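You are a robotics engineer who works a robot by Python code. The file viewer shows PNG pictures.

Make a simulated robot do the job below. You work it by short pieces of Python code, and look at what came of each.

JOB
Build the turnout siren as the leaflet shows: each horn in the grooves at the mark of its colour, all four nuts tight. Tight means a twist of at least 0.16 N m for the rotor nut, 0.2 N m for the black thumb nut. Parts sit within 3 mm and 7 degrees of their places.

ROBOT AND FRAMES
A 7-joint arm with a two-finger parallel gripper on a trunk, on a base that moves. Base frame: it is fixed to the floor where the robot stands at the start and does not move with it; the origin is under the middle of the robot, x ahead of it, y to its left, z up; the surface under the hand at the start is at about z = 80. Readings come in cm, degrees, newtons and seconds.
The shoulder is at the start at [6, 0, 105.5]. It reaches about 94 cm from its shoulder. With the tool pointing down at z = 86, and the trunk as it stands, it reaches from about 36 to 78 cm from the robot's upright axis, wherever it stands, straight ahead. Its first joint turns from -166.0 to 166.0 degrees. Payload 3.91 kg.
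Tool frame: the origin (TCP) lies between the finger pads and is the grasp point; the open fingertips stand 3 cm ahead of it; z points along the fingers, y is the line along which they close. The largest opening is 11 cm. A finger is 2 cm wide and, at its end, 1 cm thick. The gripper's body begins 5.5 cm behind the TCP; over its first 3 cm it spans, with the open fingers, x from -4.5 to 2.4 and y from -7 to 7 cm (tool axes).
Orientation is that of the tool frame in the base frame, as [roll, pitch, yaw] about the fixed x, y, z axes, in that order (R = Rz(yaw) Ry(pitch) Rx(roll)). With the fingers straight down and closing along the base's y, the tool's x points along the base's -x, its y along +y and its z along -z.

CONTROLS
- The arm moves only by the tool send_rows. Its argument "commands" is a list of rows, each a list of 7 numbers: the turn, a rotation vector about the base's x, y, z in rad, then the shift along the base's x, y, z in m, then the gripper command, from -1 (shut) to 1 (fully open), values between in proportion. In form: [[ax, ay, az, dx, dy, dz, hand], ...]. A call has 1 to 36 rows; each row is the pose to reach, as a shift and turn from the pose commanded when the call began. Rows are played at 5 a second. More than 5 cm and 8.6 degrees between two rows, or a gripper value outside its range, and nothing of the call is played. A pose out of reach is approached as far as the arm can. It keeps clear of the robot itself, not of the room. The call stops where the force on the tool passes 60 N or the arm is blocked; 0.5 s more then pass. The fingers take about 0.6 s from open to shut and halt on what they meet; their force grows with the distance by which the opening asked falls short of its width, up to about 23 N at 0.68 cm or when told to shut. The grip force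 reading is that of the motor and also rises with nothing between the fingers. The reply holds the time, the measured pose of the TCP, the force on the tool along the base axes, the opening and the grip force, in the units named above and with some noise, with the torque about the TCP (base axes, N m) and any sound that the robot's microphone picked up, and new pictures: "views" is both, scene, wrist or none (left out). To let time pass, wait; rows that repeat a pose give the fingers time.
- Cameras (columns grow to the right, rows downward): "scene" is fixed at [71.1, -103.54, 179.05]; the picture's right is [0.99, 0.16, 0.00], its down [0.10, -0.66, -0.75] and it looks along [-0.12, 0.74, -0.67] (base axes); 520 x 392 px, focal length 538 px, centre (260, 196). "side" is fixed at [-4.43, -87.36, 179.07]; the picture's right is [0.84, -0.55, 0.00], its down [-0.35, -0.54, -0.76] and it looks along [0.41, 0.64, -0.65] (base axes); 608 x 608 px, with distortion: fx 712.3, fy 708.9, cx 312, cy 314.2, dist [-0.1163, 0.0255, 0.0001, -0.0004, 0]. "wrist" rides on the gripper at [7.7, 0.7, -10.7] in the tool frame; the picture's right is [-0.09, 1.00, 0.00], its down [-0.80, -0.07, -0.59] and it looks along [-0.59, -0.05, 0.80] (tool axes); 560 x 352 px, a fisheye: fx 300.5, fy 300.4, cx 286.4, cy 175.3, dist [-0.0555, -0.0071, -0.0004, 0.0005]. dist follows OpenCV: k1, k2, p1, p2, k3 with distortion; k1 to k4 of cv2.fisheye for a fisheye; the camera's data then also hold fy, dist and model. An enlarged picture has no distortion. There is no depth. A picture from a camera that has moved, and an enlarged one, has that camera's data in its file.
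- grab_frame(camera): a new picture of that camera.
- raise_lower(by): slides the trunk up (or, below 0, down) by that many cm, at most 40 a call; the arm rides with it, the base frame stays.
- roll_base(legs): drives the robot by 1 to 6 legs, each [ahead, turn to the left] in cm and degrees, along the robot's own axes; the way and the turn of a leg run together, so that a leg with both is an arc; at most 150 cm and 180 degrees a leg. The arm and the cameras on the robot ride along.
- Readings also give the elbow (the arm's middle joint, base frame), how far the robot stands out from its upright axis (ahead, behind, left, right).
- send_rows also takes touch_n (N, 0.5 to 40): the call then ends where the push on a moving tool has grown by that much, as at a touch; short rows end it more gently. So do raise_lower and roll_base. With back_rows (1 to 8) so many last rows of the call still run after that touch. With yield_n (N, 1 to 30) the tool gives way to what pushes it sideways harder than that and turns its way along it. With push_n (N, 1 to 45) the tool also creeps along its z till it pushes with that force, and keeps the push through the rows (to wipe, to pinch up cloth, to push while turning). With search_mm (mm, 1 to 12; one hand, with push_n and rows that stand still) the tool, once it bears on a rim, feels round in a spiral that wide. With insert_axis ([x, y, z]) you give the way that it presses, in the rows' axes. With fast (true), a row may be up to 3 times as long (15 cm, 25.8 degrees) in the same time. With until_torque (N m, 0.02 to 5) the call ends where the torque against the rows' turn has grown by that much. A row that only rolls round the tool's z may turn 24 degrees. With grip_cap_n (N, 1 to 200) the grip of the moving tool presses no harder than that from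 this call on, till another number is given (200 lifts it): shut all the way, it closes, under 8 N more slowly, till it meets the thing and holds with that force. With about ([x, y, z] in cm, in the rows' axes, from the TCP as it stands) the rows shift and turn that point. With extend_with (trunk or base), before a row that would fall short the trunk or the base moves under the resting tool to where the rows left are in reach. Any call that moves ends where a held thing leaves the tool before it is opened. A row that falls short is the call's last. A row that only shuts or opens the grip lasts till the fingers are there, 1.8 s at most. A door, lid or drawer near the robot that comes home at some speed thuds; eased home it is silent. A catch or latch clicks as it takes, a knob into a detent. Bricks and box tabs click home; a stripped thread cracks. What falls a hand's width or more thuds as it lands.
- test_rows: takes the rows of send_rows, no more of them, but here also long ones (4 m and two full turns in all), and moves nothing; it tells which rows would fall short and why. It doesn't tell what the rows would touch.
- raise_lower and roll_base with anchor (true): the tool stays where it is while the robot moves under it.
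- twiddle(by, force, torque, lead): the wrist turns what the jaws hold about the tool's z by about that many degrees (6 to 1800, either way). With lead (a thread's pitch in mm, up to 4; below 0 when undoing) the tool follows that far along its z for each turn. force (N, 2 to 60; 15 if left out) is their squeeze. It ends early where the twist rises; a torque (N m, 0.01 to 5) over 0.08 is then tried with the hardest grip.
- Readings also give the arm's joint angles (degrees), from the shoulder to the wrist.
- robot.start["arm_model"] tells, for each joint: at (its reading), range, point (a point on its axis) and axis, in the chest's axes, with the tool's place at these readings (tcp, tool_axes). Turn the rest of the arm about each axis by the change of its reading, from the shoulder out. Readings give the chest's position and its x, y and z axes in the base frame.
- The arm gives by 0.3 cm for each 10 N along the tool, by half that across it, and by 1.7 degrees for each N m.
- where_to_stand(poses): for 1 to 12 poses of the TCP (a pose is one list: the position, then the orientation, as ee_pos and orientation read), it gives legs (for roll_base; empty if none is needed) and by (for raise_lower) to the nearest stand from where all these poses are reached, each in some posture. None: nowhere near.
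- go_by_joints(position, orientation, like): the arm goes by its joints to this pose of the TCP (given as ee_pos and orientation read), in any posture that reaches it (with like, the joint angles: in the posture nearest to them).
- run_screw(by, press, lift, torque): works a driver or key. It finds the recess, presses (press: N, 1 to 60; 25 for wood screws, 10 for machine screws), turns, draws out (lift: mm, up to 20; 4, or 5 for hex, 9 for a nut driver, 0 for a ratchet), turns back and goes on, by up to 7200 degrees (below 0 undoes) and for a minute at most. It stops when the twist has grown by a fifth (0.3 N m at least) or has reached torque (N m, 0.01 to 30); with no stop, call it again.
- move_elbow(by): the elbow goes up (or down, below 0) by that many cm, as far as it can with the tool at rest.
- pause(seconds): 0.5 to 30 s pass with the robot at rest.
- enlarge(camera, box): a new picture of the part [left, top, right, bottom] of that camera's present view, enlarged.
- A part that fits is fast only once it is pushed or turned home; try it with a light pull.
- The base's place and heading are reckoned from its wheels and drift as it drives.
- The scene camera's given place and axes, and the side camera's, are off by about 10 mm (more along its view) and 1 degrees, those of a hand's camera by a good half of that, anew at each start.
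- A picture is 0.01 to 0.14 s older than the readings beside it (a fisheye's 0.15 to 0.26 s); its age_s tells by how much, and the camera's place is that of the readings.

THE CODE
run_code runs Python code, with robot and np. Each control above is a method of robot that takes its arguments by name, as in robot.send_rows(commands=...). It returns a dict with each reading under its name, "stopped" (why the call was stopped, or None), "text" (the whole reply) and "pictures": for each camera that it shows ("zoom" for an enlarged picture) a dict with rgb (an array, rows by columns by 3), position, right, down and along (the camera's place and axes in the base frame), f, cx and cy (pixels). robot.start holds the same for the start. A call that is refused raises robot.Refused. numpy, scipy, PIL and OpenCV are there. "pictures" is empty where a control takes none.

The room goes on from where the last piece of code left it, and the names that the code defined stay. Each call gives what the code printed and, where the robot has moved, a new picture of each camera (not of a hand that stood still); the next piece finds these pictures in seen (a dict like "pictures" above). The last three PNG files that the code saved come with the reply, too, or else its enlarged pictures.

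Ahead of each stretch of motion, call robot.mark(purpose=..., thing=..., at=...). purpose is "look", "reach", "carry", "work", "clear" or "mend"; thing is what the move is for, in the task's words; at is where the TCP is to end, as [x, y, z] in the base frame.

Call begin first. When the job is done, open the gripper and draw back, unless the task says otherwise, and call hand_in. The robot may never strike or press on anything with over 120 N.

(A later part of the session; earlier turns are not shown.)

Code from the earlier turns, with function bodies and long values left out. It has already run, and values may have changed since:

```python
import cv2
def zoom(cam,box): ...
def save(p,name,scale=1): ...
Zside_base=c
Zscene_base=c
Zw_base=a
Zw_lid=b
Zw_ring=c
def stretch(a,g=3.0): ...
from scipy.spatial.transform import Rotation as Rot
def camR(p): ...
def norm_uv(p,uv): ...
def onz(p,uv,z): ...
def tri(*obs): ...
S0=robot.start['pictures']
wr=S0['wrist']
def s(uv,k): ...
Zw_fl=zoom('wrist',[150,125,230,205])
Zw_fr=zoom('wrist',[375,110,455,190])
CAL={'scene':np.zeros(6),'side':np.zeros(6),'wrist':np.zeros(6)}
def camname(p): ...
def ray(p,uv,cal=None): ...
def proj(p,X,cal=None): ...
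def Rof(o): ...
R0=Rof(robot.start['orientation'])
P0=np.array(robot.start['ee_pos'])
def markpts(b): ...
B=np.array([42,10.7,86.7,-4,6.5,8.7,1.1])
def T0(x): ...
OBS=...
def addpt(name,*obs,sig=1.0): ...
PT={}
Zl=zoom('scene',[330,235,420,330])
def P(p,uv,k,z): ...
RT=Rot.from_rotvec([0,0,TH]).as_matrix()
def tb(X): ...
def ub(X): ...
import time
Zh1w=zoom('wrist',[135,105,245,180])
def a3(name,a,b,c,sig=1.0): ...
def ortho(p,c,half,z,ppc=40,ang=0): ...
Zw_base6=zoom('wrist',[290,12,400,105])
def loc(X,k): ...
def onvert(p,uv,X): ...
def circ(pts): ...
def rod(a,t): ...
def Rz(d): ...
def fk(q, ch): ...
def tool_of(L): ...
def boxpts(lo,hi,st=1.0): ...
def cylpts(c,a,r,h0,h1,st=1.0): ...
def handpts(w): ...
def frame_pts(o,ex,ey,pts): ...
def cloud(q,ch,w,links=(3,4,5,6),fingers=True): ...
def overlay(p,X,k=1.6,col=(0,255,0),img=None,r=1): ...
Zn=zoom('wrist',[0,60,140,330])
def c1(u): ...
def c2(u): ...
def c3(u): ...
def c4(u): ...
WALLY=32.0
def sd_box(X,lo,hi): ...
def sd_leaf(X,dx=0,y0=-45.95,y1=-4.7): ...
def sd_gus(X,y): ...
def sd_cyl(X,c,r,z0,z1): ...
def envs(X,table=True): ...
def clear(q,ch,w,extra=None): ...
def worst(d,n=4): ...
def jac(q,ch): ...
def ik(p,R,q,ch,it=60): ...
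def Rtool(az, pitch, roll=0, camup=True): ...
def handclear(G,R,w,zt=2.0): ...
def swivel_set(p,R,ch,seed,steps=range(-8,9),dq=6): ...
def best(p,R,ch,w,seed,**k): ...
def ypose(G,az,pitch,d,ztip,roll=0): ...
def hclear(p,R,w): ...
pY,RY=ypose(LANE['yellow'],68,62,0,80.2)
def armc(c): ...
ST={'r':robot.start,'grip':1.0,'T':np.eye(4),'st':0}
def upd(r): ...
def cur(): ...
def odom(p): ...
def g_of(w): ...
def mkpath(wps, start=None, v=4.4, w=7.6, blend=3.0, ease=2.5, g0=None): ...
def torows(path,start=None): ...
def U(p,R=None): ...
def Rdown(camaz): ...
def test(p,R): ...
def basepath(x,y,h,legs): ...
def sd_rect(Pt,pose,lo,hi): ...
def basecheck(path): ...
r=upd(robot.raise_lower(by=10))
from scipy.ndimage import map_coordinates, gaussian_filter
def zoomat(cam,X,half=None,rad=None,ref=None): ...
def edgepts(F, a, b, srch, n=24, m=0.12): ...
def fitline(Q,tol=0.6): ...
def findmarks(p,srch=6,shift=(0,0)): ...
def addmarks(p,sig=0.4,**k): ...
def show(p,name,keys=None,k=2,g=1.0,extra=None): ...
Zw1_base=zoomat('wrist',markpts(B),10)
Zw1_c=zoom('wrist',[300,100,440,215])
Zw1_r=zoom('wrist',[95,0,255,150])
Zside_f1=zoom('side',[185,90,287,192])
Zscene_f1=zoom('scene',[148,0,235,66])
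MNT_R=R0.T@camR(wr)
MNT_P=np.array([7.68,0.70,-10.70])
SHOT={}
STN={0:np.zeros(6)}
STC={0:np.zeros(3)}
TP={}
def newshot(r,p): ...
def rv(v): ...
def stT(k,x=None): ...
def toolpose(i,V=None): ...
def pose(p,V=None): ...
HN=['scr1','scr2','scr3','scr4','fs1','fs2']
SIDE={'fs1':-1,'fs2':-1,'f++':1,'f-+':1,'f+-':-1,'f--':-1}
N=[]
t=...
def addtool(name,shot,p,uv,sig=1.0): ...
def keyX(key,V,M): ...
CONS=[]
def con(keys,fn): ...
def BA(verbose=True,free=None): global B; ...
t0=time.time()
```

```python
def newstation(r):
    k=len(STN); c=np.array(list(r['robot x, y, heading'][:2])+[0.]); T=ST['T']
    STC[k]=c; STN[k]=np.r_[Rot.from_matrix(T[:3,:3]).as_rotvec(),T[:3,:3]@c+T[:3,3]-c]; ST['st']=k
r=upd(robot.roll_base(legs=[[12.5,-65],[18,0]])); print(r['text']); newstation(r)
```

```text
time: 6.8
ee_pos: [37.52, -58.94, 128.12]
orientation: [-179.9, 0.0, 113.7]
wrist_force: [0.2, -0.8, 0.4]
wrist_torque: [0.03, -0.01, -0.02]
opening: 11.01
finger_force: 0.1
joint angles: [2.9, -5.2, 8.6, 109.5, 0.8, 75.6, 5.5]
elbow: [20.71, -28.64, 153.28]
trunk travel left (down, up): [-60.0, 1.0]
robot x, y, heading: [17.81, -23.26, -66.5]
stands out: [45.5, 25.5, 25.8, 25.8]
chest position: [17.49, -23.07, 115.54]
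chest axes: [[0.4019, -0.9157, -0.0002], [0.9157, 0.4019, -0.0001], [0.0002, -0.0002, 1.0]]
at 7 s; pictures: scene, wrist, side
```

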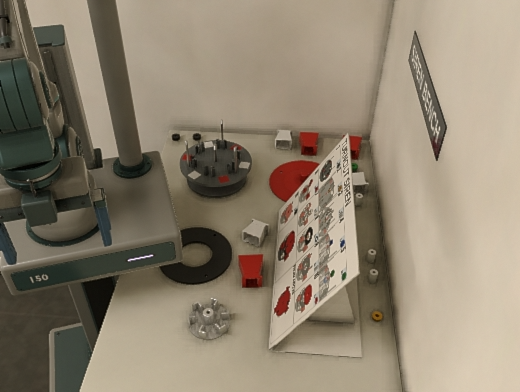

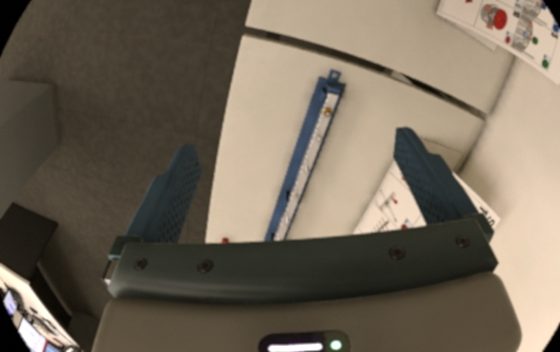

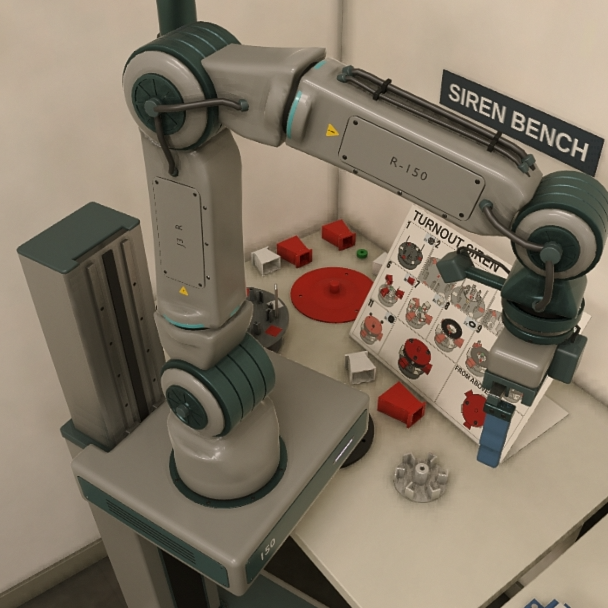

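```python
def zoomat(cam,X,half=3):
    ref=ST['wp'] if cam=='wrist' else S0[cam]
    uv=proj(ref,X); lo=uv.min(0); hi=uv.max(0); c=(lo+hi)/2; h=np.maximum((hi-lo)/2+half,4)
    H,W=ref['rgb'].shape[:2]; box=[max(0,c[0]-h[0]),max(0,c[1]-h[1]),min(W,c[0]+h[0]+1),min(H,c[1]+h[1]+1)]
    return wz(box) if cam=='wrist' else zoom(cam,box)
def wz(box):
    p=zoom('wrist',box); p['_shot']=ST['shot']; return p
def shot():
    p=robot.grab_frame(camera='wrist')['pictures']['wrist']; p['_shot']=newshot(ST['r'],p); ST['wp']=p; return p
def handX(i=None,names=None):
    i=ST['shot'] if i is None else i
    return np.array([keyX(('tool',n,i),{},None) for n in (names or TP)])
def show(p,name,keys=None,k=2,g=1.0,extra=None,marks=True,hand=False):
    q=dict(p); q['rgb']=stretch(p['rgb'],g); im=overlay(q,markpts(B) if marks else np.array([[0,0,1e4]]),k,r=2)
    items=[(n,PT[n]) for n in (PT if keys is None else keys)]+([(n,X) for n,X in zip(TP,handX())] if hand else [])
    for n,X in items:
        o,R=pose(p)
        if (X-o)@R[:,2]<=0: continue
        u=(proj(p,X)[0]+0.5)*k-0.5
        if 0<u[0]<im.shape[1] and 0<u[1]<im.shape[0]:
            cv2.circle(im,(int(round(u[0])),int(round(u[1]))),2,(0,255,255),-1); cv2.putText(im,n,(int(u[0])+5,int(u[1])-5),0,0.45,(0,255,255),1)
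    if extra is not None: overlay(q,extra,k,(255,0,255),im,2)
    save(im,name)
shot()
Za=zoomat('side',handX(),14); show(Za,'a.png',[],1.6,1.4,marks=False,hand=True)
Zb=zoomat('scene',handX(),8); show(Zb,'b.png',[],2,1.4,marks=False,hand=True)
Zc=wz([420,0,560,130]); show(Zc,'c.png',['LBR','foot','LTR'],2,marks=False)
```

```text
at 7 s; pictures: a.png, b.png, c.png
```

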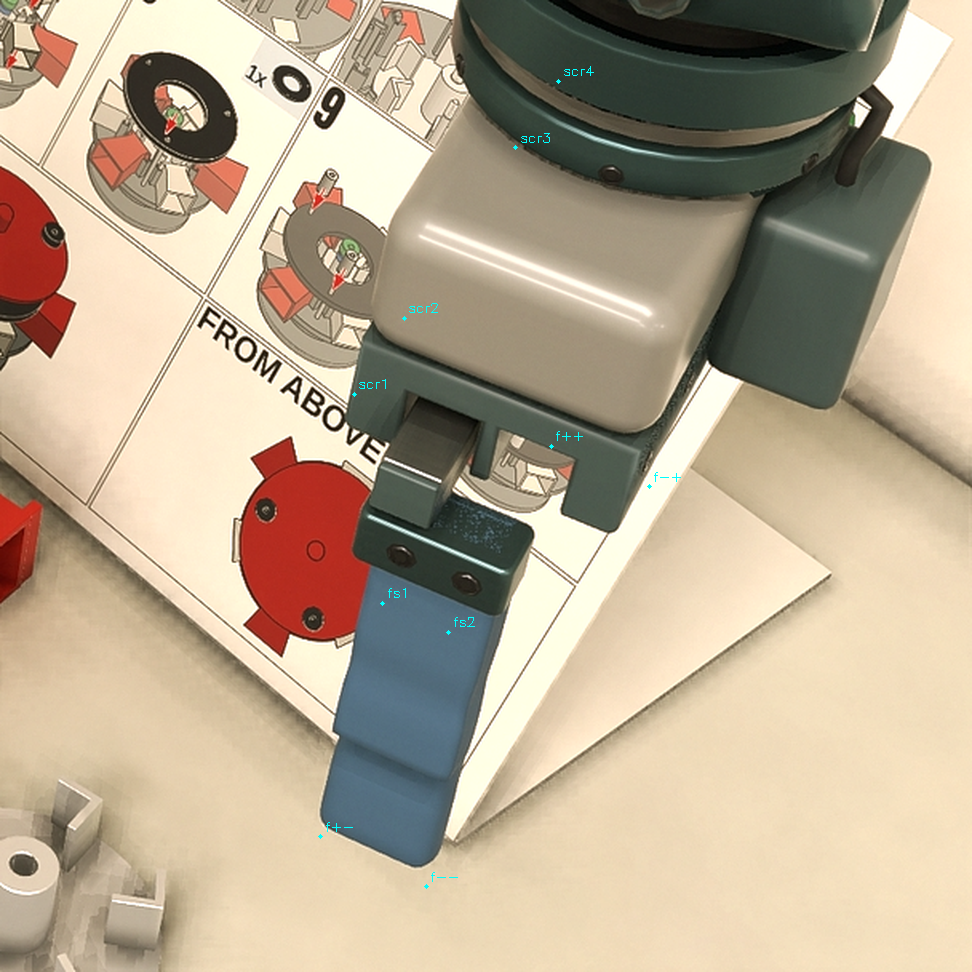

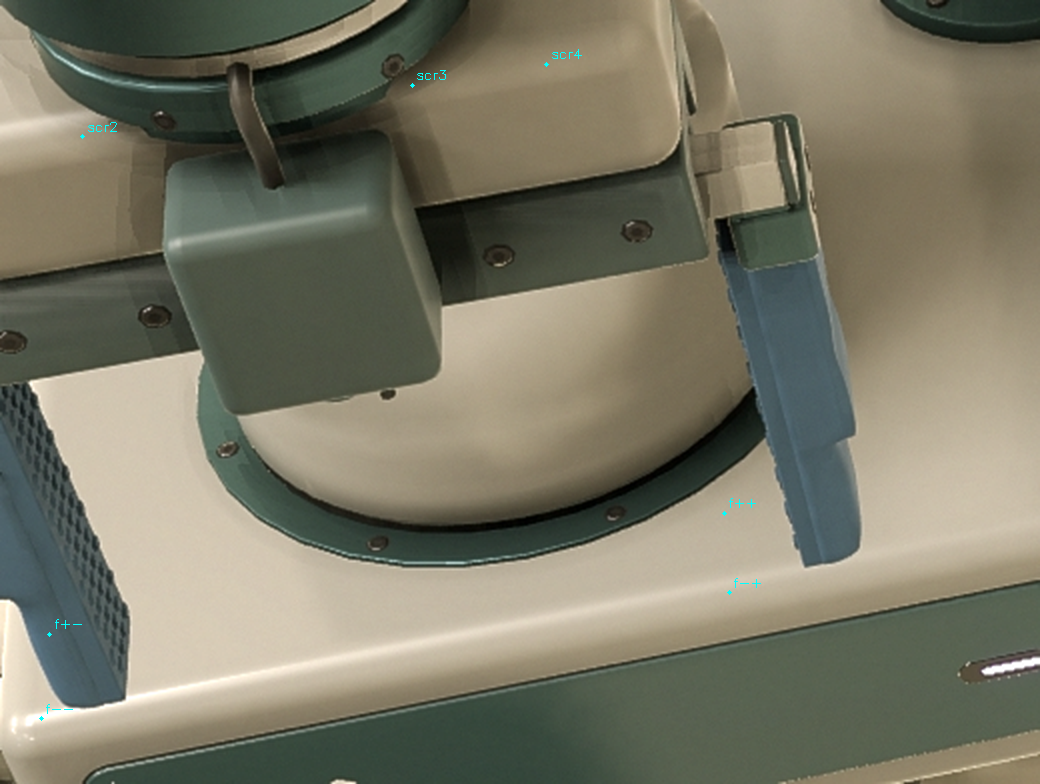

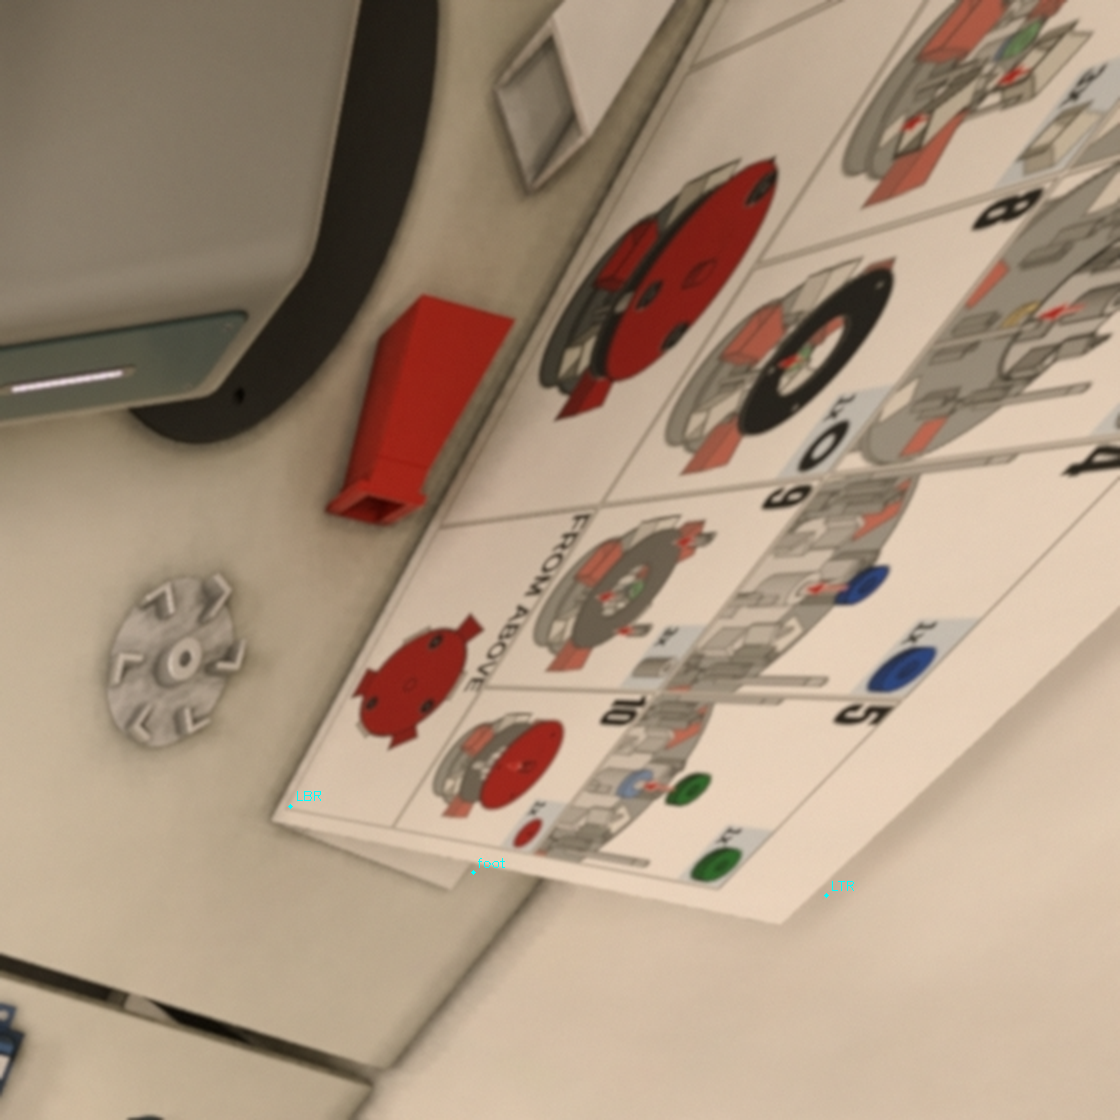

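```python
for i in '1234':
    TP['bs'+i]=TP['scr'+i]*[-1,1,1]; con([('tp','bs'+i),('tp','scr'+i)],lambda a,b:(a-b*[-1,1,1])/0.01)
k=ST['shot']
for n,uv in {'bs4':(637,230),'bs3':(499,256),'bs2':(155,316),'bs1':(10,342),'f-+':(804,567),'f--':(126,699)}.items(): addtool(n,k,Zb,s(uv,2),1.2 if n[0]=='b' else 2)
for n,uv in {'fs1':(401,555),'fs2':(467,583)}.items(): addtool(n,k,Za,s(uv,1.6),1.2)
for n,uv in dict(LBR=(272,819),foot=(452,890),LTR=(781,925),rotor=(184,659),h2=(238,396),R1mt1=(423,294),R1mt2=(515,319),W1mt2=(587,135)).items(): addpt(n,(Zc,s(uv,2)),sig=1.2)
addpt('foot',(Za,s((832,574),1.6)))
BA()
for n in ['sg1','sg3','LTL','LTR','LBR','foot','R1mb1','W1mb1','R1fb1']: print(n,tb(PT[n]),ST['sg'][('pt',n)])
def chest():
    r=ST['r']; T=ST['T']; c=tb(T[:3,:3]@np.array(r['chest position'])+T[:3,3]); ax=RT.T@T[:3,:3]@np.array(r['chest axes'][0]); return (c[0],c[1],c[2],np.degrees(np.arctan2(ax[1],ax[0])))
print(chest(), tb(cur()[0]), tool_of(fk(ST['r']['joint angles'],chest()))[0])
```

```text
rms 0.38
B [42.815 11.501 86.343 -3.024  6.756  9.348  1.296] [0.046 0.058 0.16  0.083 0.029 0.04  0.006]
('cam', 'wrist') [0.685 0.05  0.159] [-0.602 -0.33  -0.622] +- [0.05 0.07 0.06] [0.02 0.03 0.08]
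('shot', 0) [ 0.002  0.017 -0.011] [-0.011 -0.015  0.011] +- [0.04 0.04 0.04] [0.04 0.04 0.04]
('cam', 'side') [ 0.068 -0.122 -0.052] [ 0.457 -0.58   0.833] +- [0.03 0.07 0.06] [0.16 0.12 0.48]
('cam', 'scene') [-0.129  0.825 -0.088] [ 0.136 -0.203  1.638] +- [0.03 0.07 0.07] [0.17 0.15 0.51]
('shot', 1) [-0.028 -0.015  0.006] [0.008 0.012 0.032] +- [0.04 0.04 0.04] [0.04 0.04 0.04]
('shot', 2) [ 0.039 -0.032  0.001] [ 0.     0.    -0.043] +- [0.05 0.05 0.06] [0.05 0.05 0.04]
('st', 1) [ 0.019 -0.002  0.964] [ 0.431  0.339 -0.015] +- [0.03 0.03 0.11] [0.13 0.28 0.03]
sg1 [ 88.316   2.18  128.826] [0.249 0.223 0.135]
sg3 [ 88.213 -33.482 128.852] [0.245 0.192 0.116]
LTL [ 76.421  -4.702 106.677] [0.288 0.406 0.331]
LTR [ 76.418 -46.048 106.536] [0.218 0.225 0.17 ]
LBR [ 61.441 -45.892  80.814] [0.167 0.221 0.262]
foot [ 80.553 -46.09   80.398] [0.23  0.216 0.242]
R1mb1 [ 52.958 -23.277  80.182] [0.089 0.112 0.193]
W1mb1 [ 53.187 -15.334  80.185] [0.082 0.086 0.191]
R1fb1 [ 54.403 -30.079  80.251] [0.1   0.145 0.202]
(np.float64(16.1136181409493), np.float64(-24.082828911510724), np.float64(115.52468942400293), np.float64(-69.7396591405228)) [ 33.957 -61.093 128.093] [ 33.99  -61.191 128.196]
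at 7 s; pictures: none, as the robot has not moved
```

```python
def simpath(path,extra=None,every=1,quiet=False):
    q=np.array(ST['r']['joint angles'],float); ch=chest(); out=[]
    for i,(p,R,g) in enumerate(path):
        q,e=ik(tb(p),RT.T@R,q,ch); c=clear(q,ch,(g+1)*5.5,extra); out.append((min(c.values()),i,q.copy(),e,worst(c,2)))
        if not quiet and (i%every==0 or i==len(path)-1): print(i,tb(p).round(1),q.round(0),round(e,2),worst(c,2))
    m=min(out,key=lambda o:o[0]); print('least clearance',m[1],m[4],'max ik err',round(max(o[3] for o in out),2),'rows',len(path),'end q',q.round(0))
def go(path,test=False,**k):
    start=ST.get('from') or cur(); ST['from']=None
    rows=torows(path,start)
    if test:
        t=robot.test_rows(commands=rows)['text']
        if t!='every row is in reach': print('TEST:',t); return None
    r=upd(robot.send_rows(commands=rows,**k)); ST['grip']=path[-1][2]; p,R=cur()
    print('t',r['time'],'stopped',r['stopped'],'| tcp(table)',tb(p),'err',tb(p-path[-1][0]),np.degrees(Rot.from_matrix(R@path[-1][1].T).as_rotvec()).round(2),'| F',r['wrist_force'],'open',r['opening'],r['finger_force'],'| q',r['joint angles'],'trunk',r['trunk travel left (down, up)'])
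    known=('time','ee_pos','orientation','wrist_force','wrist_torque','opening','finger_force','joint angles','elbow','trunk','robot x','stands out','chest')
    ex=[l for l in r['text'].split('\n') if not l.startswith(known)]
    if ex: print('  ',ex)
    return r
for back in (0,2,4,6,8,10,12,14):
    print(back,worst(hclear(pY-back*RY[:,2],RY,3.2),3))
pre=pY-10*RY[:,2]+[0.5,0,0]
path=mkpath([(*U(pY-22*RY[:,2]+[-2,0,3],Rtool(72,56)),g_of(3.4)),(*U(pre,RY),g_of(3.4))],blend=10)
simpath(path,every=2); print(robot.test_rows(commands=torows(path))['text'])
```

```text
0 [('wall', 1.15), ('fgusR', 1.18), ('fwall', 1.27)]
2 [('fgusR', 1.2), ('wall', 1.81), ('fwall', 1.93)]
4 [('fgusR', 1.58), ('wall', 2.48), ('fwall', 2.59)]
6 [('fgusR', 2.13), ('wall', 3.14), ('fwall', 3.25)]
8 [('fgusR', 3.08), ('wall', 3.8), ('fwall', 3.91)]
10 [('fgusR', 4.43), ('wall', 4.46), ('fwall', 4.58)]
12 [('leaf', 4.75), ('wall', 5.12), ('fwall', 5.24)]
14 [('leaf', 5.41), ('wall', 5.78), ('fwall', 5.9)]
0 [ 34.6 -61.  127.6] [  3.  -4.   9. 110.   1.  75.   7.] 0.0 [('fing-jig', 37.9), ('fing-leaf', 42.07)]
2 [ 39.9 -60.3 123.3] [ -0.   4.  13. 108.   4.  75.  17.] 0.0 [('fing-jig', 33.61), ('fing-leaf', 35.92)]
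4 [ 46.6 -59.5 118. ] [ -4.  15.  16. 105.   9.  74.  28.] 0.0 [('fing-jig', 27.9), ('fing-leaf', 28.31)]
6 [ 53.2 -58.6 112.7] [-8. 27. 17. 99. 14. 73. 36.] 0.0 [('fing-leaf', 20.92), ('fing-jig', 23.2)]
8 [ 59.8 -57.8 107.4] [-12.  40.  18.  91.  20.  72.  42.] 0.0 [('fing-leaf', 14.08), ('body-leaf', 19.31)]
10 [ 66.4 -56.9 102.1] [-15.  53.  20.  80.  26.  73.  47.] 0.0 [('fing-leaf', 9.15), ('body-leaf2', 13.78)]
12 [ 72.8 -55.6  96.8] [-19.  66.  21.  67.  31.  75.  53.] 0.0 [('fing-leaf', 5.94), ('body-leaf2', 9.28)]
14 [ 77.4 -51.2  91.7] [-23.  74.  24.  61.  35.  70.  54.] 0.0 [('fing-leaf', 6.15), ('body-leaf', 6.67)]
16 [ 80.4 -46.6  87.7] [-26.  80.  26.  58.  38.  66.  54.] 0.0 [('body-wall', 4.31), ('fing-wall', 4.37)]
17 [ 80.8 -46.1  87.2] [-27.  81.  26.  58.  38.  65.  54.] 0.0 [('body-wall', 3.96), ('fing-wall', 3.98)]
least clearance 17 [('body-wall', 3.96), ('fing-wall', 3.98)] max ik err 0.0 rows 18 end q [-27.  81.  26.  58.  38.  65.  54.]
every row is in reach
at 7 s; pictures: scene, wrist, side
```

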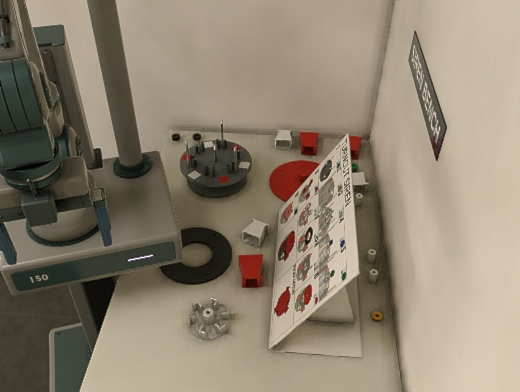

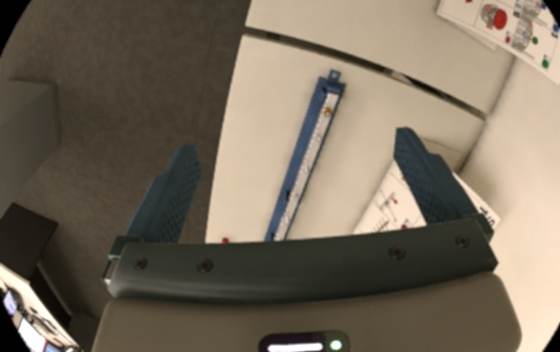

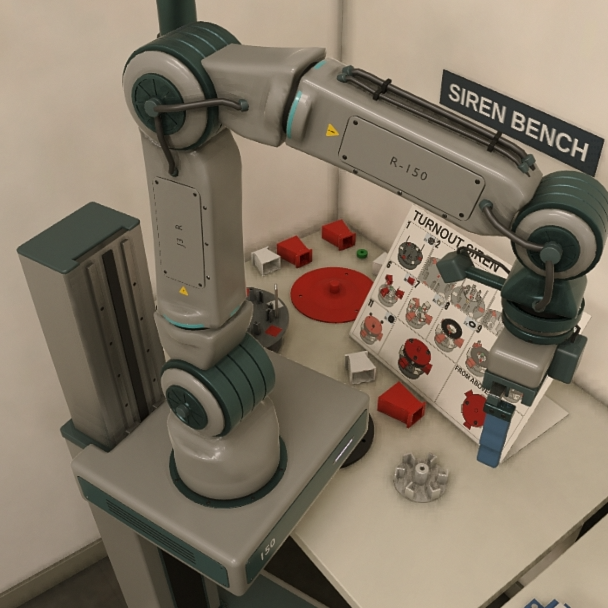

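```python
robot.mark(purpose='reach',thing='yellow spacer',at=list(ub(pY)))
pre=pY-11*RY[:,2]
path=mkpath([(*U(pY-22*RY[:,2]+[-2,0,3],Rtool(72,56)),g_of(3.4)),(*U(pre,RY),g_of(3.4))],blend=10,v=4.0,ease=3)
go(path); shot()
print(worst(clear(ST['r']['joint angles'],chest(),3.4),5))
```

```text
t 11.3 stopped None | tcp(table) [ 79.848 -46.794  87.621] err [-0.117  0.081 -0.034] [-0.28  0.04 -0.02] | F [-1.0, 0.2, 0.9] open 3.39 0.1 | q [-26.0, 79.8, 24.8, 59.3, 38.7, 66.1, 52.9] trunk [-60.0, 1.0]
   ["joints allow a turn about the tool's z of: [130.0, -260.0]"]
[('body-leaf', 4.71), ('body-wall', 4.79), ('fing-wall', 4.84), ('fing-gusR', 5.28), ('body-table', 6.64)]
at 11 s; pictures: scene, wrist, side
```

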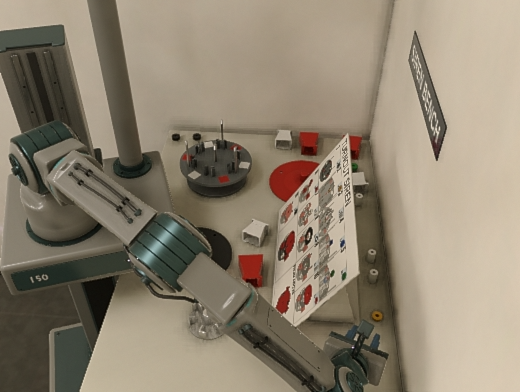

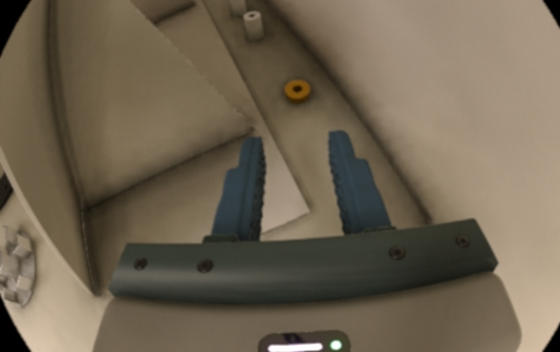

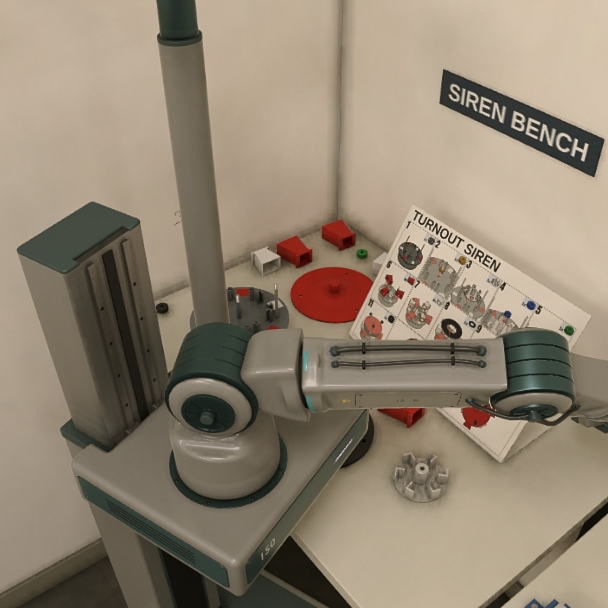

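```python
PT['yellow']=ub([84.42,-35.85,80.8]);PT['sl2']=ub([84.25,-25.4,83.1]);PT['sl1']=ub([84.37,-19.2,83.1]);PT['gus']=ub([79.6,-37.7,80.35])
Za=wz([225,65,365,220]); show(Za,'a.png',['yellow','gus','foot'],2,1.5,marks=False,hand=True)
Zb=wz([120,0,300,110]); show(Zb,'b.png',['sl1','sl2'],2,1.5,marks=False)
Zc=zoom('scene',[310,295,410,392]); show(Zc,'c.png',['yellow','gus','foot'],2,1.3,marks=False,hand=True)
```

```text
at 11 s; pictures: a.png, b.png, c.png
```

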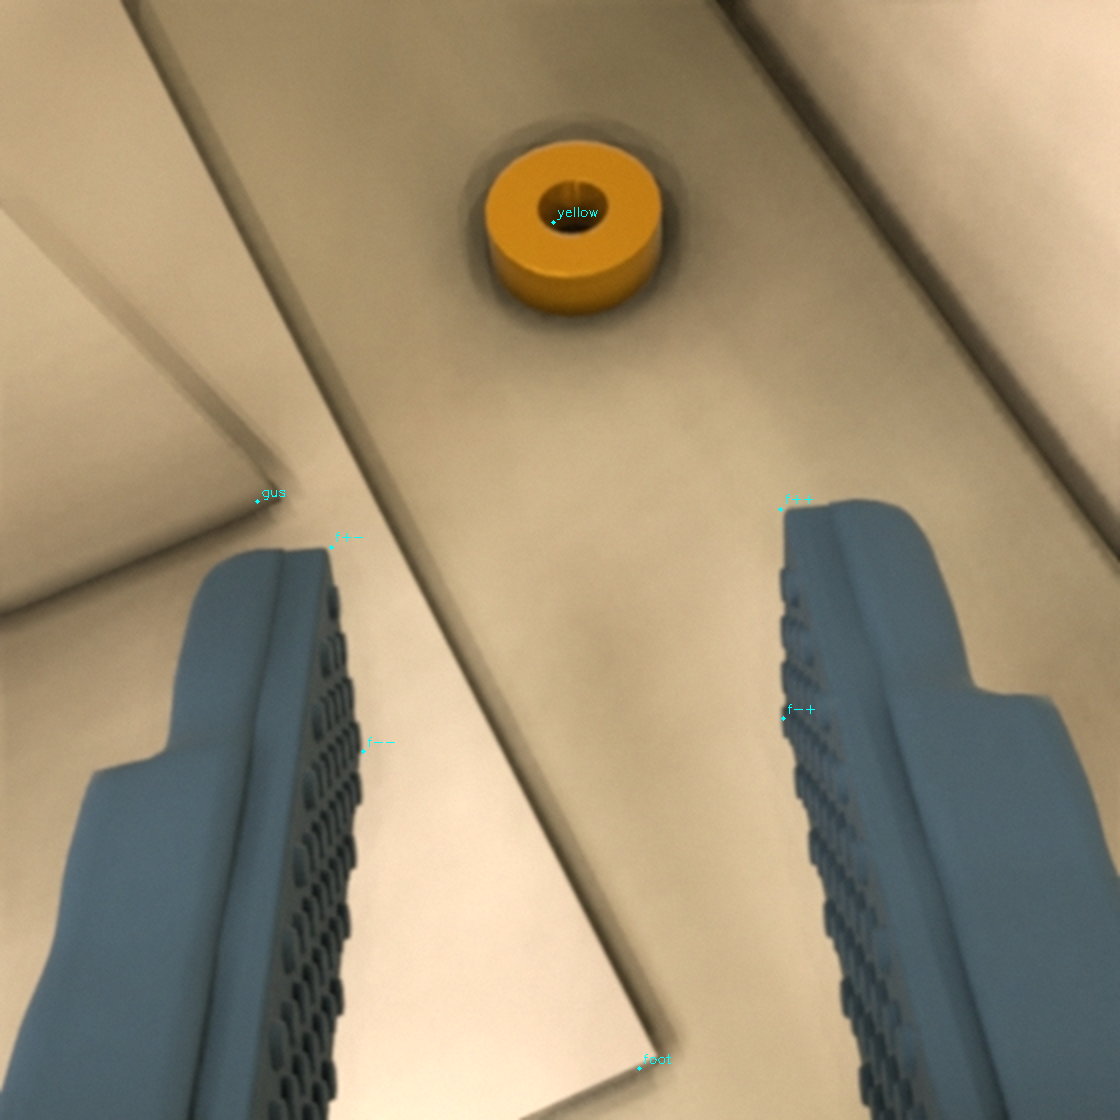

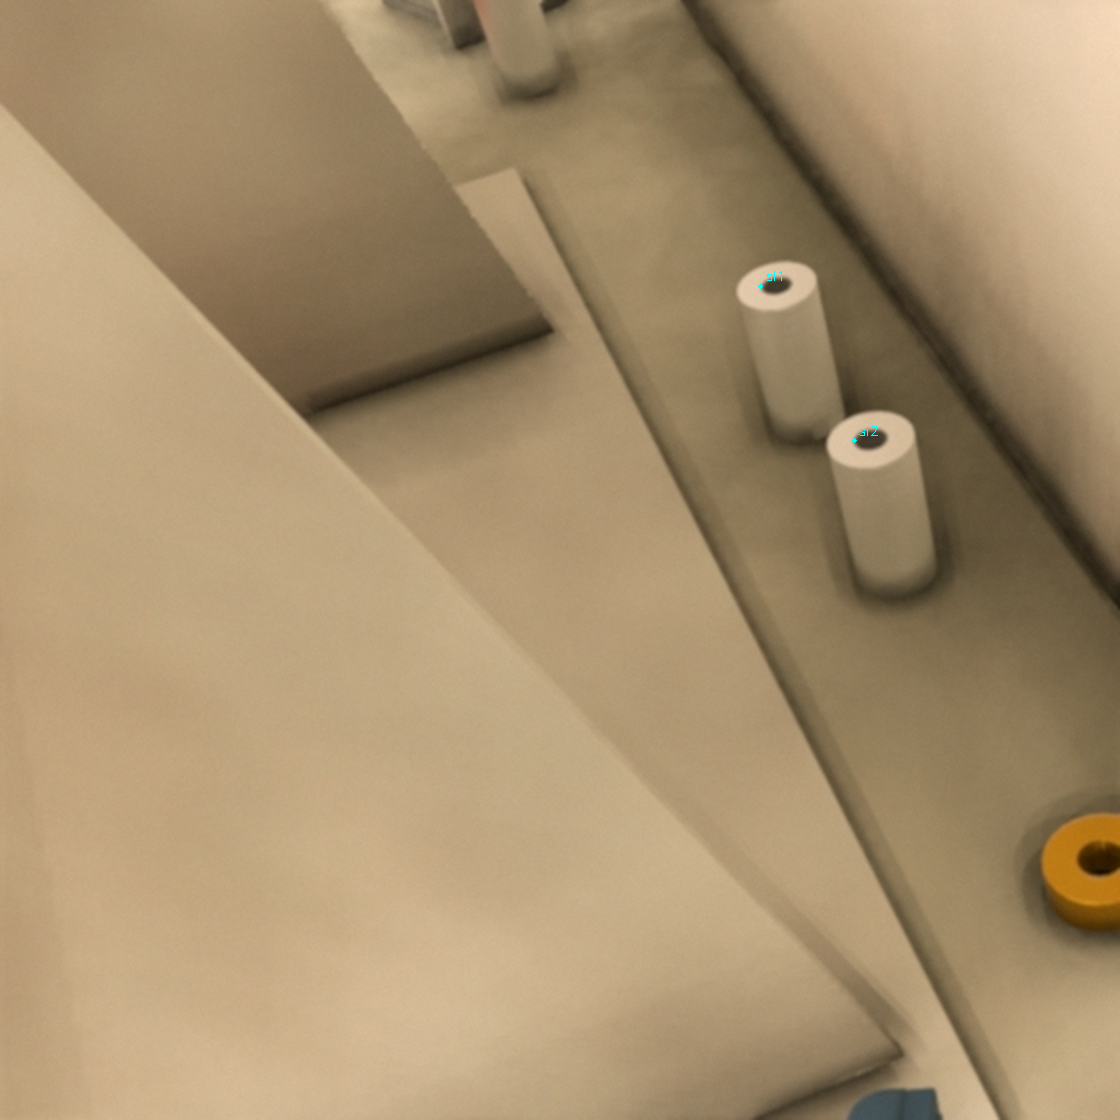

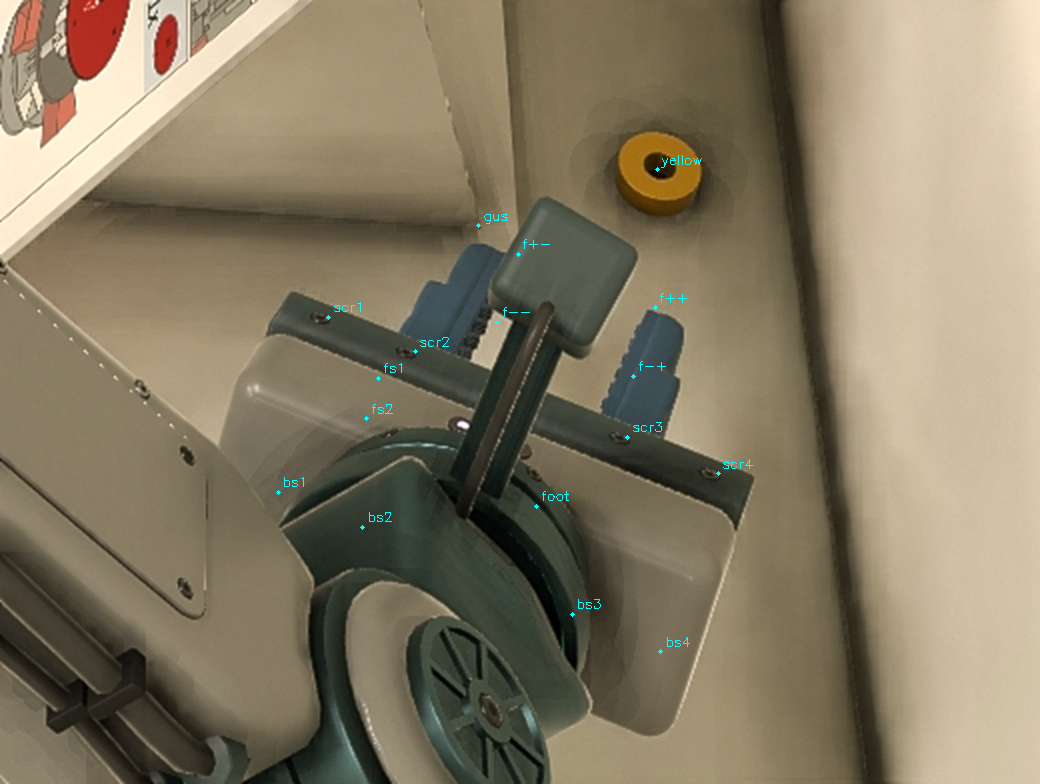

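```python
k=ST['shot']
addpt('yellow',(Za,s((573,206.5),2)),(Zc,s((660,166),2)),(Zl,s((539,664),2)))
addpt('gus',(Za,s((284,496),2)),(Zc,s((478,228),2)),(Zl,s((355,727),2)),sig=1.5)
addpt('foot',(Za,s((661,1056),2)))
addpt('sl1',(Zb,s((776,285),2)),(Zl,s((497,140),2))); addpt('sl2',(Zb,s((870,438),2)),(Zl,s((511,306),2)))
for n in('sl1','sl2'): con([('pt','sl3'),('pt',n)],lambda a,b:np.array([a[2]-b[2]])/0.03)
con([('pt','gus'),('pt','foot')],lambda a,b:np.array([a[2]-b[2]])/0.05)
for n,uv in {'scr1':(319,317),'scr2':(406,352),'scr3':(620,437),'scr4':(709,473)}.items(): addtool(n,k,Zc,s(uv,2),1.0)
for n,uv in {'f+-':(328,547),'f++':(786,509)}.items(): addtool(n,k,Za,s(uv,2),1.5)
BA()
for n in ['yellow','gus','foot','sl1','sl2','LTR','sg3','R1mb1']: print(n,tb(PT[n]),ST['sg'][('pt',n)])
Y=PT['yellow']
print('dia',np.linalg.norm(P(Za,(486,213),2,Y[2])-P(Za,(661,204),2,Y[2])),np.linalg.norm(P(Zc,(618,164),2,Y[2])-P(Zc,(702,169),2,Y[2])))
X=P(Za,(576,276),2,Y[2]); print('bottom',onvert(Za,s((578,316),2),X), 'top',X)
zt=onvert(Za,s((578,316),2),X)[2]
print('table edge',[tb(P(Za,u,2,zt)) for u in[(716,0),(1119,562)]],tb(P(Zb,(682,0),2,zt)))
print('left gusset',tb(P(Zb,(553,331),2,PT['gus'][2])),'foot L',tb(P(Zb,(517,168),2,PT['gus'][2])))
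def ony(p,uv,y):
    o,d=ray(p,uv);o=tb(o);d=tb(d); return o+d*(y-o[1])/d[1]
print('gusset edge',ony(Zb,s((0,100),2),tb(PT['gus'])[1]),ony(Zb,s((325,0),2),tb(P(Zb,(553,331),2,PT['gus'][2]))[1]))
```

```text
rms 0.38
B [42.826 11.531 86.212 -3.037  6.784  9.388  1.301] [0.044 0.047 0.074 0.077 0.01  0.014 0.003]
('cam', 'wrist') [0.684 0.039 0.168] [-0.605 -0.316 -0.707] +- [0.05 0.06 0.05] [0.02 0.03 0.04]
('cam', 'side') [ 0.071 -0.113 -0.045] [ 0.489 -0.494  0.334] +- [0.03 0.06 0.06] [0.15 0.08 0.18]
('cam', 'scene') [-0.131  0.839 -0.084] [ 0.158 -0.09   1.122] +- [0.03 0.06 0.06] [0.16 0.09 0.18]
('shot', 1) [-0.024 -0.021  0.006] [0.008 0.014 0.048] +- [0.04 0.04 0.04] [0.04 0.04 0.03]
('shot', 2) [ 0.037 -0.043 -0.014] [ 0.006  0.014 -0.026] +- [0.05 0.05 0.05] [0.05 0.05 0.04]
('st', 1) [0.017 0.002 0.997] [ 0.37   0.039 -0.013] +- [0.03 0.03 0.09] [0.1  0.13 0.03]
('shot', 3) [0.018 0.016 0.028] [-0.006 -0.014 -0.009] +- [0.05 0.06 0.05] [0.05 0.05 0.05]
yellow [ 84.676 -35.965  80.759] [0.126 0.315 0.369]
gus [ 79.818 -37.923  80.183] [0.097 0.131 0.133]
foot [ 80.759 -46.291  80.186] [0.106 0.116 0.124]
sl1 [ 84.628 -19.334  82.995] [0.093 0.133 0.094]
sl2 [ 84.504 -25.555  82.999] [0.095 0.127 0.095]
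LTR [ 76.558 -46.248 106.49 ] [0.155 0.144 0.155]
sg3 [ 88.397 -33.645 128.908] [0.146 0.148 0.109]
R1mb1 [ 53.004 -23.385  80.026] [0.069 0.069 0.097]
dia 2.198236823418095 2.253294515181322
bottom [ 86.816 -30.416  80.007] top [ 86.822 -30.418  80.759]
table edge [array([ 88.254, -32.941,  80.007]), array([ 88.213, -43.184,  80.007])] [88.388  2.798 80.007]
left gusset [ 79.99  -12.669  80.183] foot L [81.168 -4.305 80.183]
gusset edge [ 75.361 -37.923  95.582] [ 78.027 -12.669  87.407]
at 11 s; pictures: none, as the robot has not moved
```

```python
WALLX=88.62; LA=np.array([61.55,80.65]);LB=np.array([76.56,106.5]);LU=(LB-LA)/np.linalg.norm(LB-LA);LN=np.array([LU[1],-LU[0]]);LL=np.linalg.norm(LB-LA)
GA=np.array([79.85,80.18]);GU=np.array([75.36-79.82,95.58-80.18]);GU/=np.linalg.norm(GU);GN=np.array([GU[1],-GU[0]])
def envs(X,table=True):
    D={'wall':WALLX-X[:,0],'lwall':WALLY-X[:,1],'leaf':sd_leaf(X,0,-46.25,-4.4),'gusR':sd_gus(X,-37.8),'gusL':sd_gus(X,-12.55),'leaf2':sd_leaf(X,5,-116,-75),'jig':sd_box(X,(41,-140,80),(50,-65,87))}
    if table: D['table']=sd_box(X,(25.6,-200,77),(88.5,31,80.1))
    return D
G=tb(PT['yellow'])+0.15*np.array([np.cos(np.radians(68)),np.sin(np.radians(68)),0])
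pY,RY=ypose(G,68,62,0,80.12); print(pY,worst(hclear(pY,RY,3.4),5))
path=mkpath([(*U(pY-2.5*RY[:,2],RY),None)],v=1.5,ease=2); simpath(path,quiet=True)
go(path,touch_n=5); shot()
Za=wz([235,85,365,200]); show(Za,'a.png',['yellow','gus'],2,1.5,marks=False,hand=True)
Zc=zoom('scene',[325,285,415,370]); show(Zc,'c.png',['yellow','gus','foot'],2,1.3,marks=False,hand=True)
```

```text
[ 83.916 -37.847  82.411] [('wall', 1.01), ('fwall', 1.03), ('fgusR', 1.12), ('gusR', 1.22), ('table', 1.34)]
least clearance 7 [('fing-gusR', 1.2), ('body-wall', 1.84)] max ik err 0.0 rows 8 end q [-33.  85.  27.  57.  41.  60.  53.]
t 15.4 stopped None | tcp(table) [ 83.233 -39.929  83.602] err [ 0.143 -0.036  0.017] [0.26 0.12 0.25] | F [-0.1, -0.3, 0.4] open 3.39 0.1 | q [-32.7, 85.2, 26.6, 55.9, 40.5, 60.4, 53.3] trunk [-60.0, 1.0]
   ["joints allow a turn about the tool's z of: [130.0, -260.0]"]
at 15 s; pictures: scene, wrist, side, a.png, c.png
```

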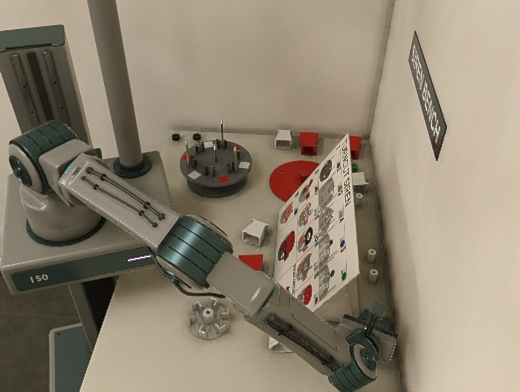

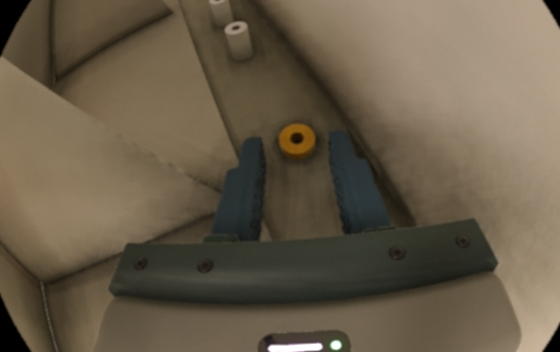

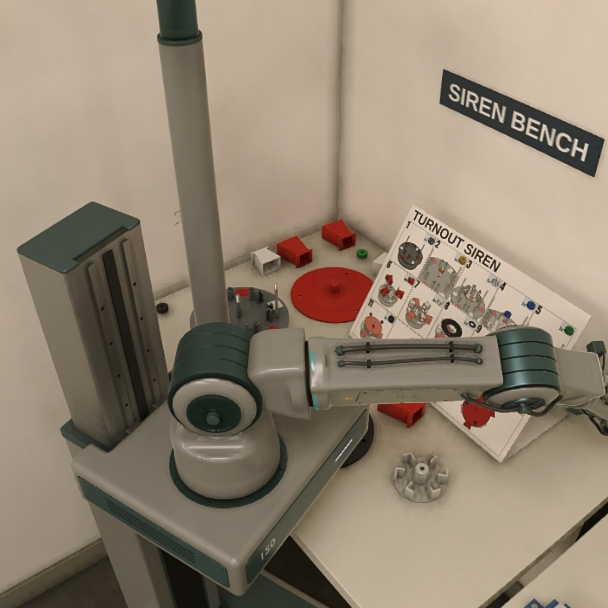

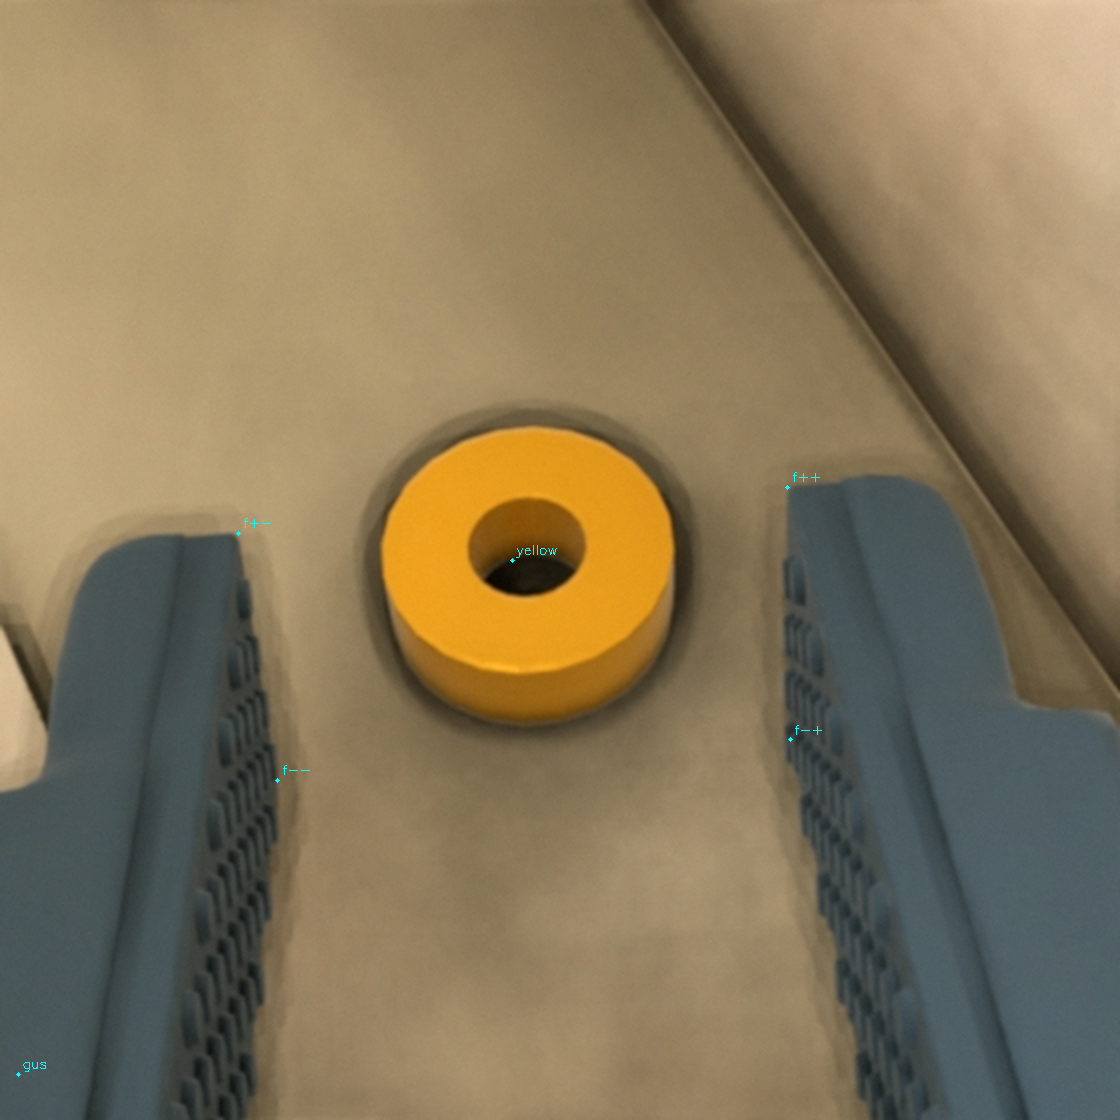

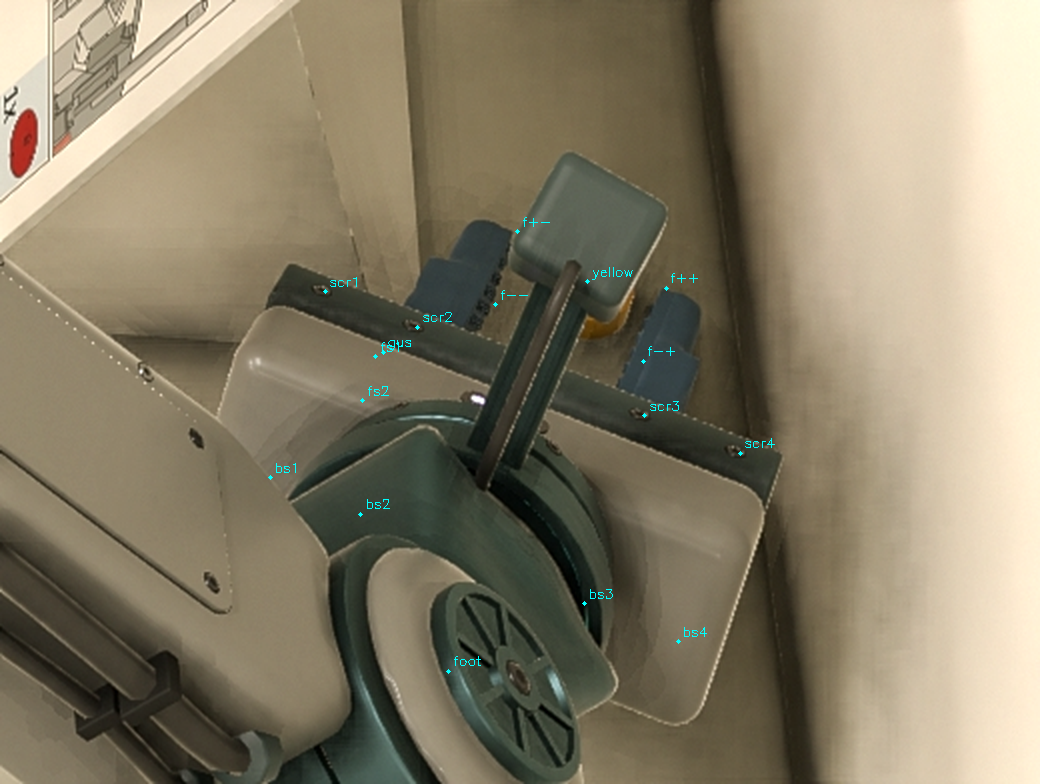

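```python
import inspect
SHOTSG=np.r_[[np.radians(0.08)]*3,[0.07]*3]
k=ST['shot']
addpt('yellow',(Za,s((527,547.5),2)))
for n,uv in {'scr1':(320,290),'scr2':(412,325),'scr3':(639,413),'scr4':(734,451)}.items(): addtool(n,k,Zc,s(uv,2),1.0)
Zb=wz([150,0,270,75]); show(Zb,'b.png',['sl1','sl2'],2,1.5,marks=False)
BA(); print(tb(PT['yellow']),ST['sg'][('pt','yellow')],[(h['pc']-h['pe']) for h in SHOT.values()])
Y=PT['yellow']; print('dia',np.linalg.norm(P(Za,(381,550),2,Y[2])-P(Za,(673,545),2,Y[2])))
X=P(Za,(525,673),2,Y[2]); print('bottom',onvert(Za,s((527,724),2),X))
tp,tR=toolpose(k); print('tool',tb(tp),'yellow in tool',tR.T@(Y-tp))
```

```text
rms 0.38
B [42.836 11.541 86.188 -3.044  6.789  9.394  1.302] [0.043 0.047 0.071 0.077 0.01  0.013 0.003]
('cam', 'wrist') [0.678 0.046 0.181] [-0.608 -0.315 -0.714] +- [0.05 0.06 0.05] [0.02 0.03 0.04]
('cam', 'side') [ 0.077 -0.102 -0.043] [ 0.474 -0.473  0.263] +- [0.03 0.06 0.06] [0.15 0.08 0.17]
('cam', 'scene') [-0.133  0.855 -0.087] [ 0.136 -0.077  1.039] +- [0.03 0.06 0.06] [0.16 0.09 0.16]
('shot', 2) [ 0.039 -0.048 -0.02 ] [ 0.011  0.015 -0.023] +- [0.04 0.05 0.05] [0.05 0.05 0.04]
('st', 1) [0.015 0.006 1.015] [ 0.33  -0.01  -0.013] +- [0.03 0.03 0.09] [0.1  0.13 0.03]
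('shot', 3) [0.018 0.016 0.019] [ 0.042 -0.026 -0.012] +- [0.05 0.06 0.05] [0.04 0.04 0.04]
('shot', 4) [-0.008  0.005  0.004] [-0.053  0.011 -0.002] +- [0.06 0.06 0.06] [0.04 0.04 0.05]
[ 84.81  -35.732  80.421] [0.098 0.185 0.214] [array([ 0.031, -0.045,  0.021]), array([-0.121,  0.091, -0.033]), array([-0.044,  0.005, -0.009]), array([-0.001, -0.002,  0.101]), array([-0.133,  0.012,  0.042])]
dia 2.248975604453845
bottom [ 86.871 -30.149  79.643]
tool [ 83.082 -39.929  83.615] yellow in tool [-0.712  0.064  5.504]
at 15 s; pictures: b.png
```

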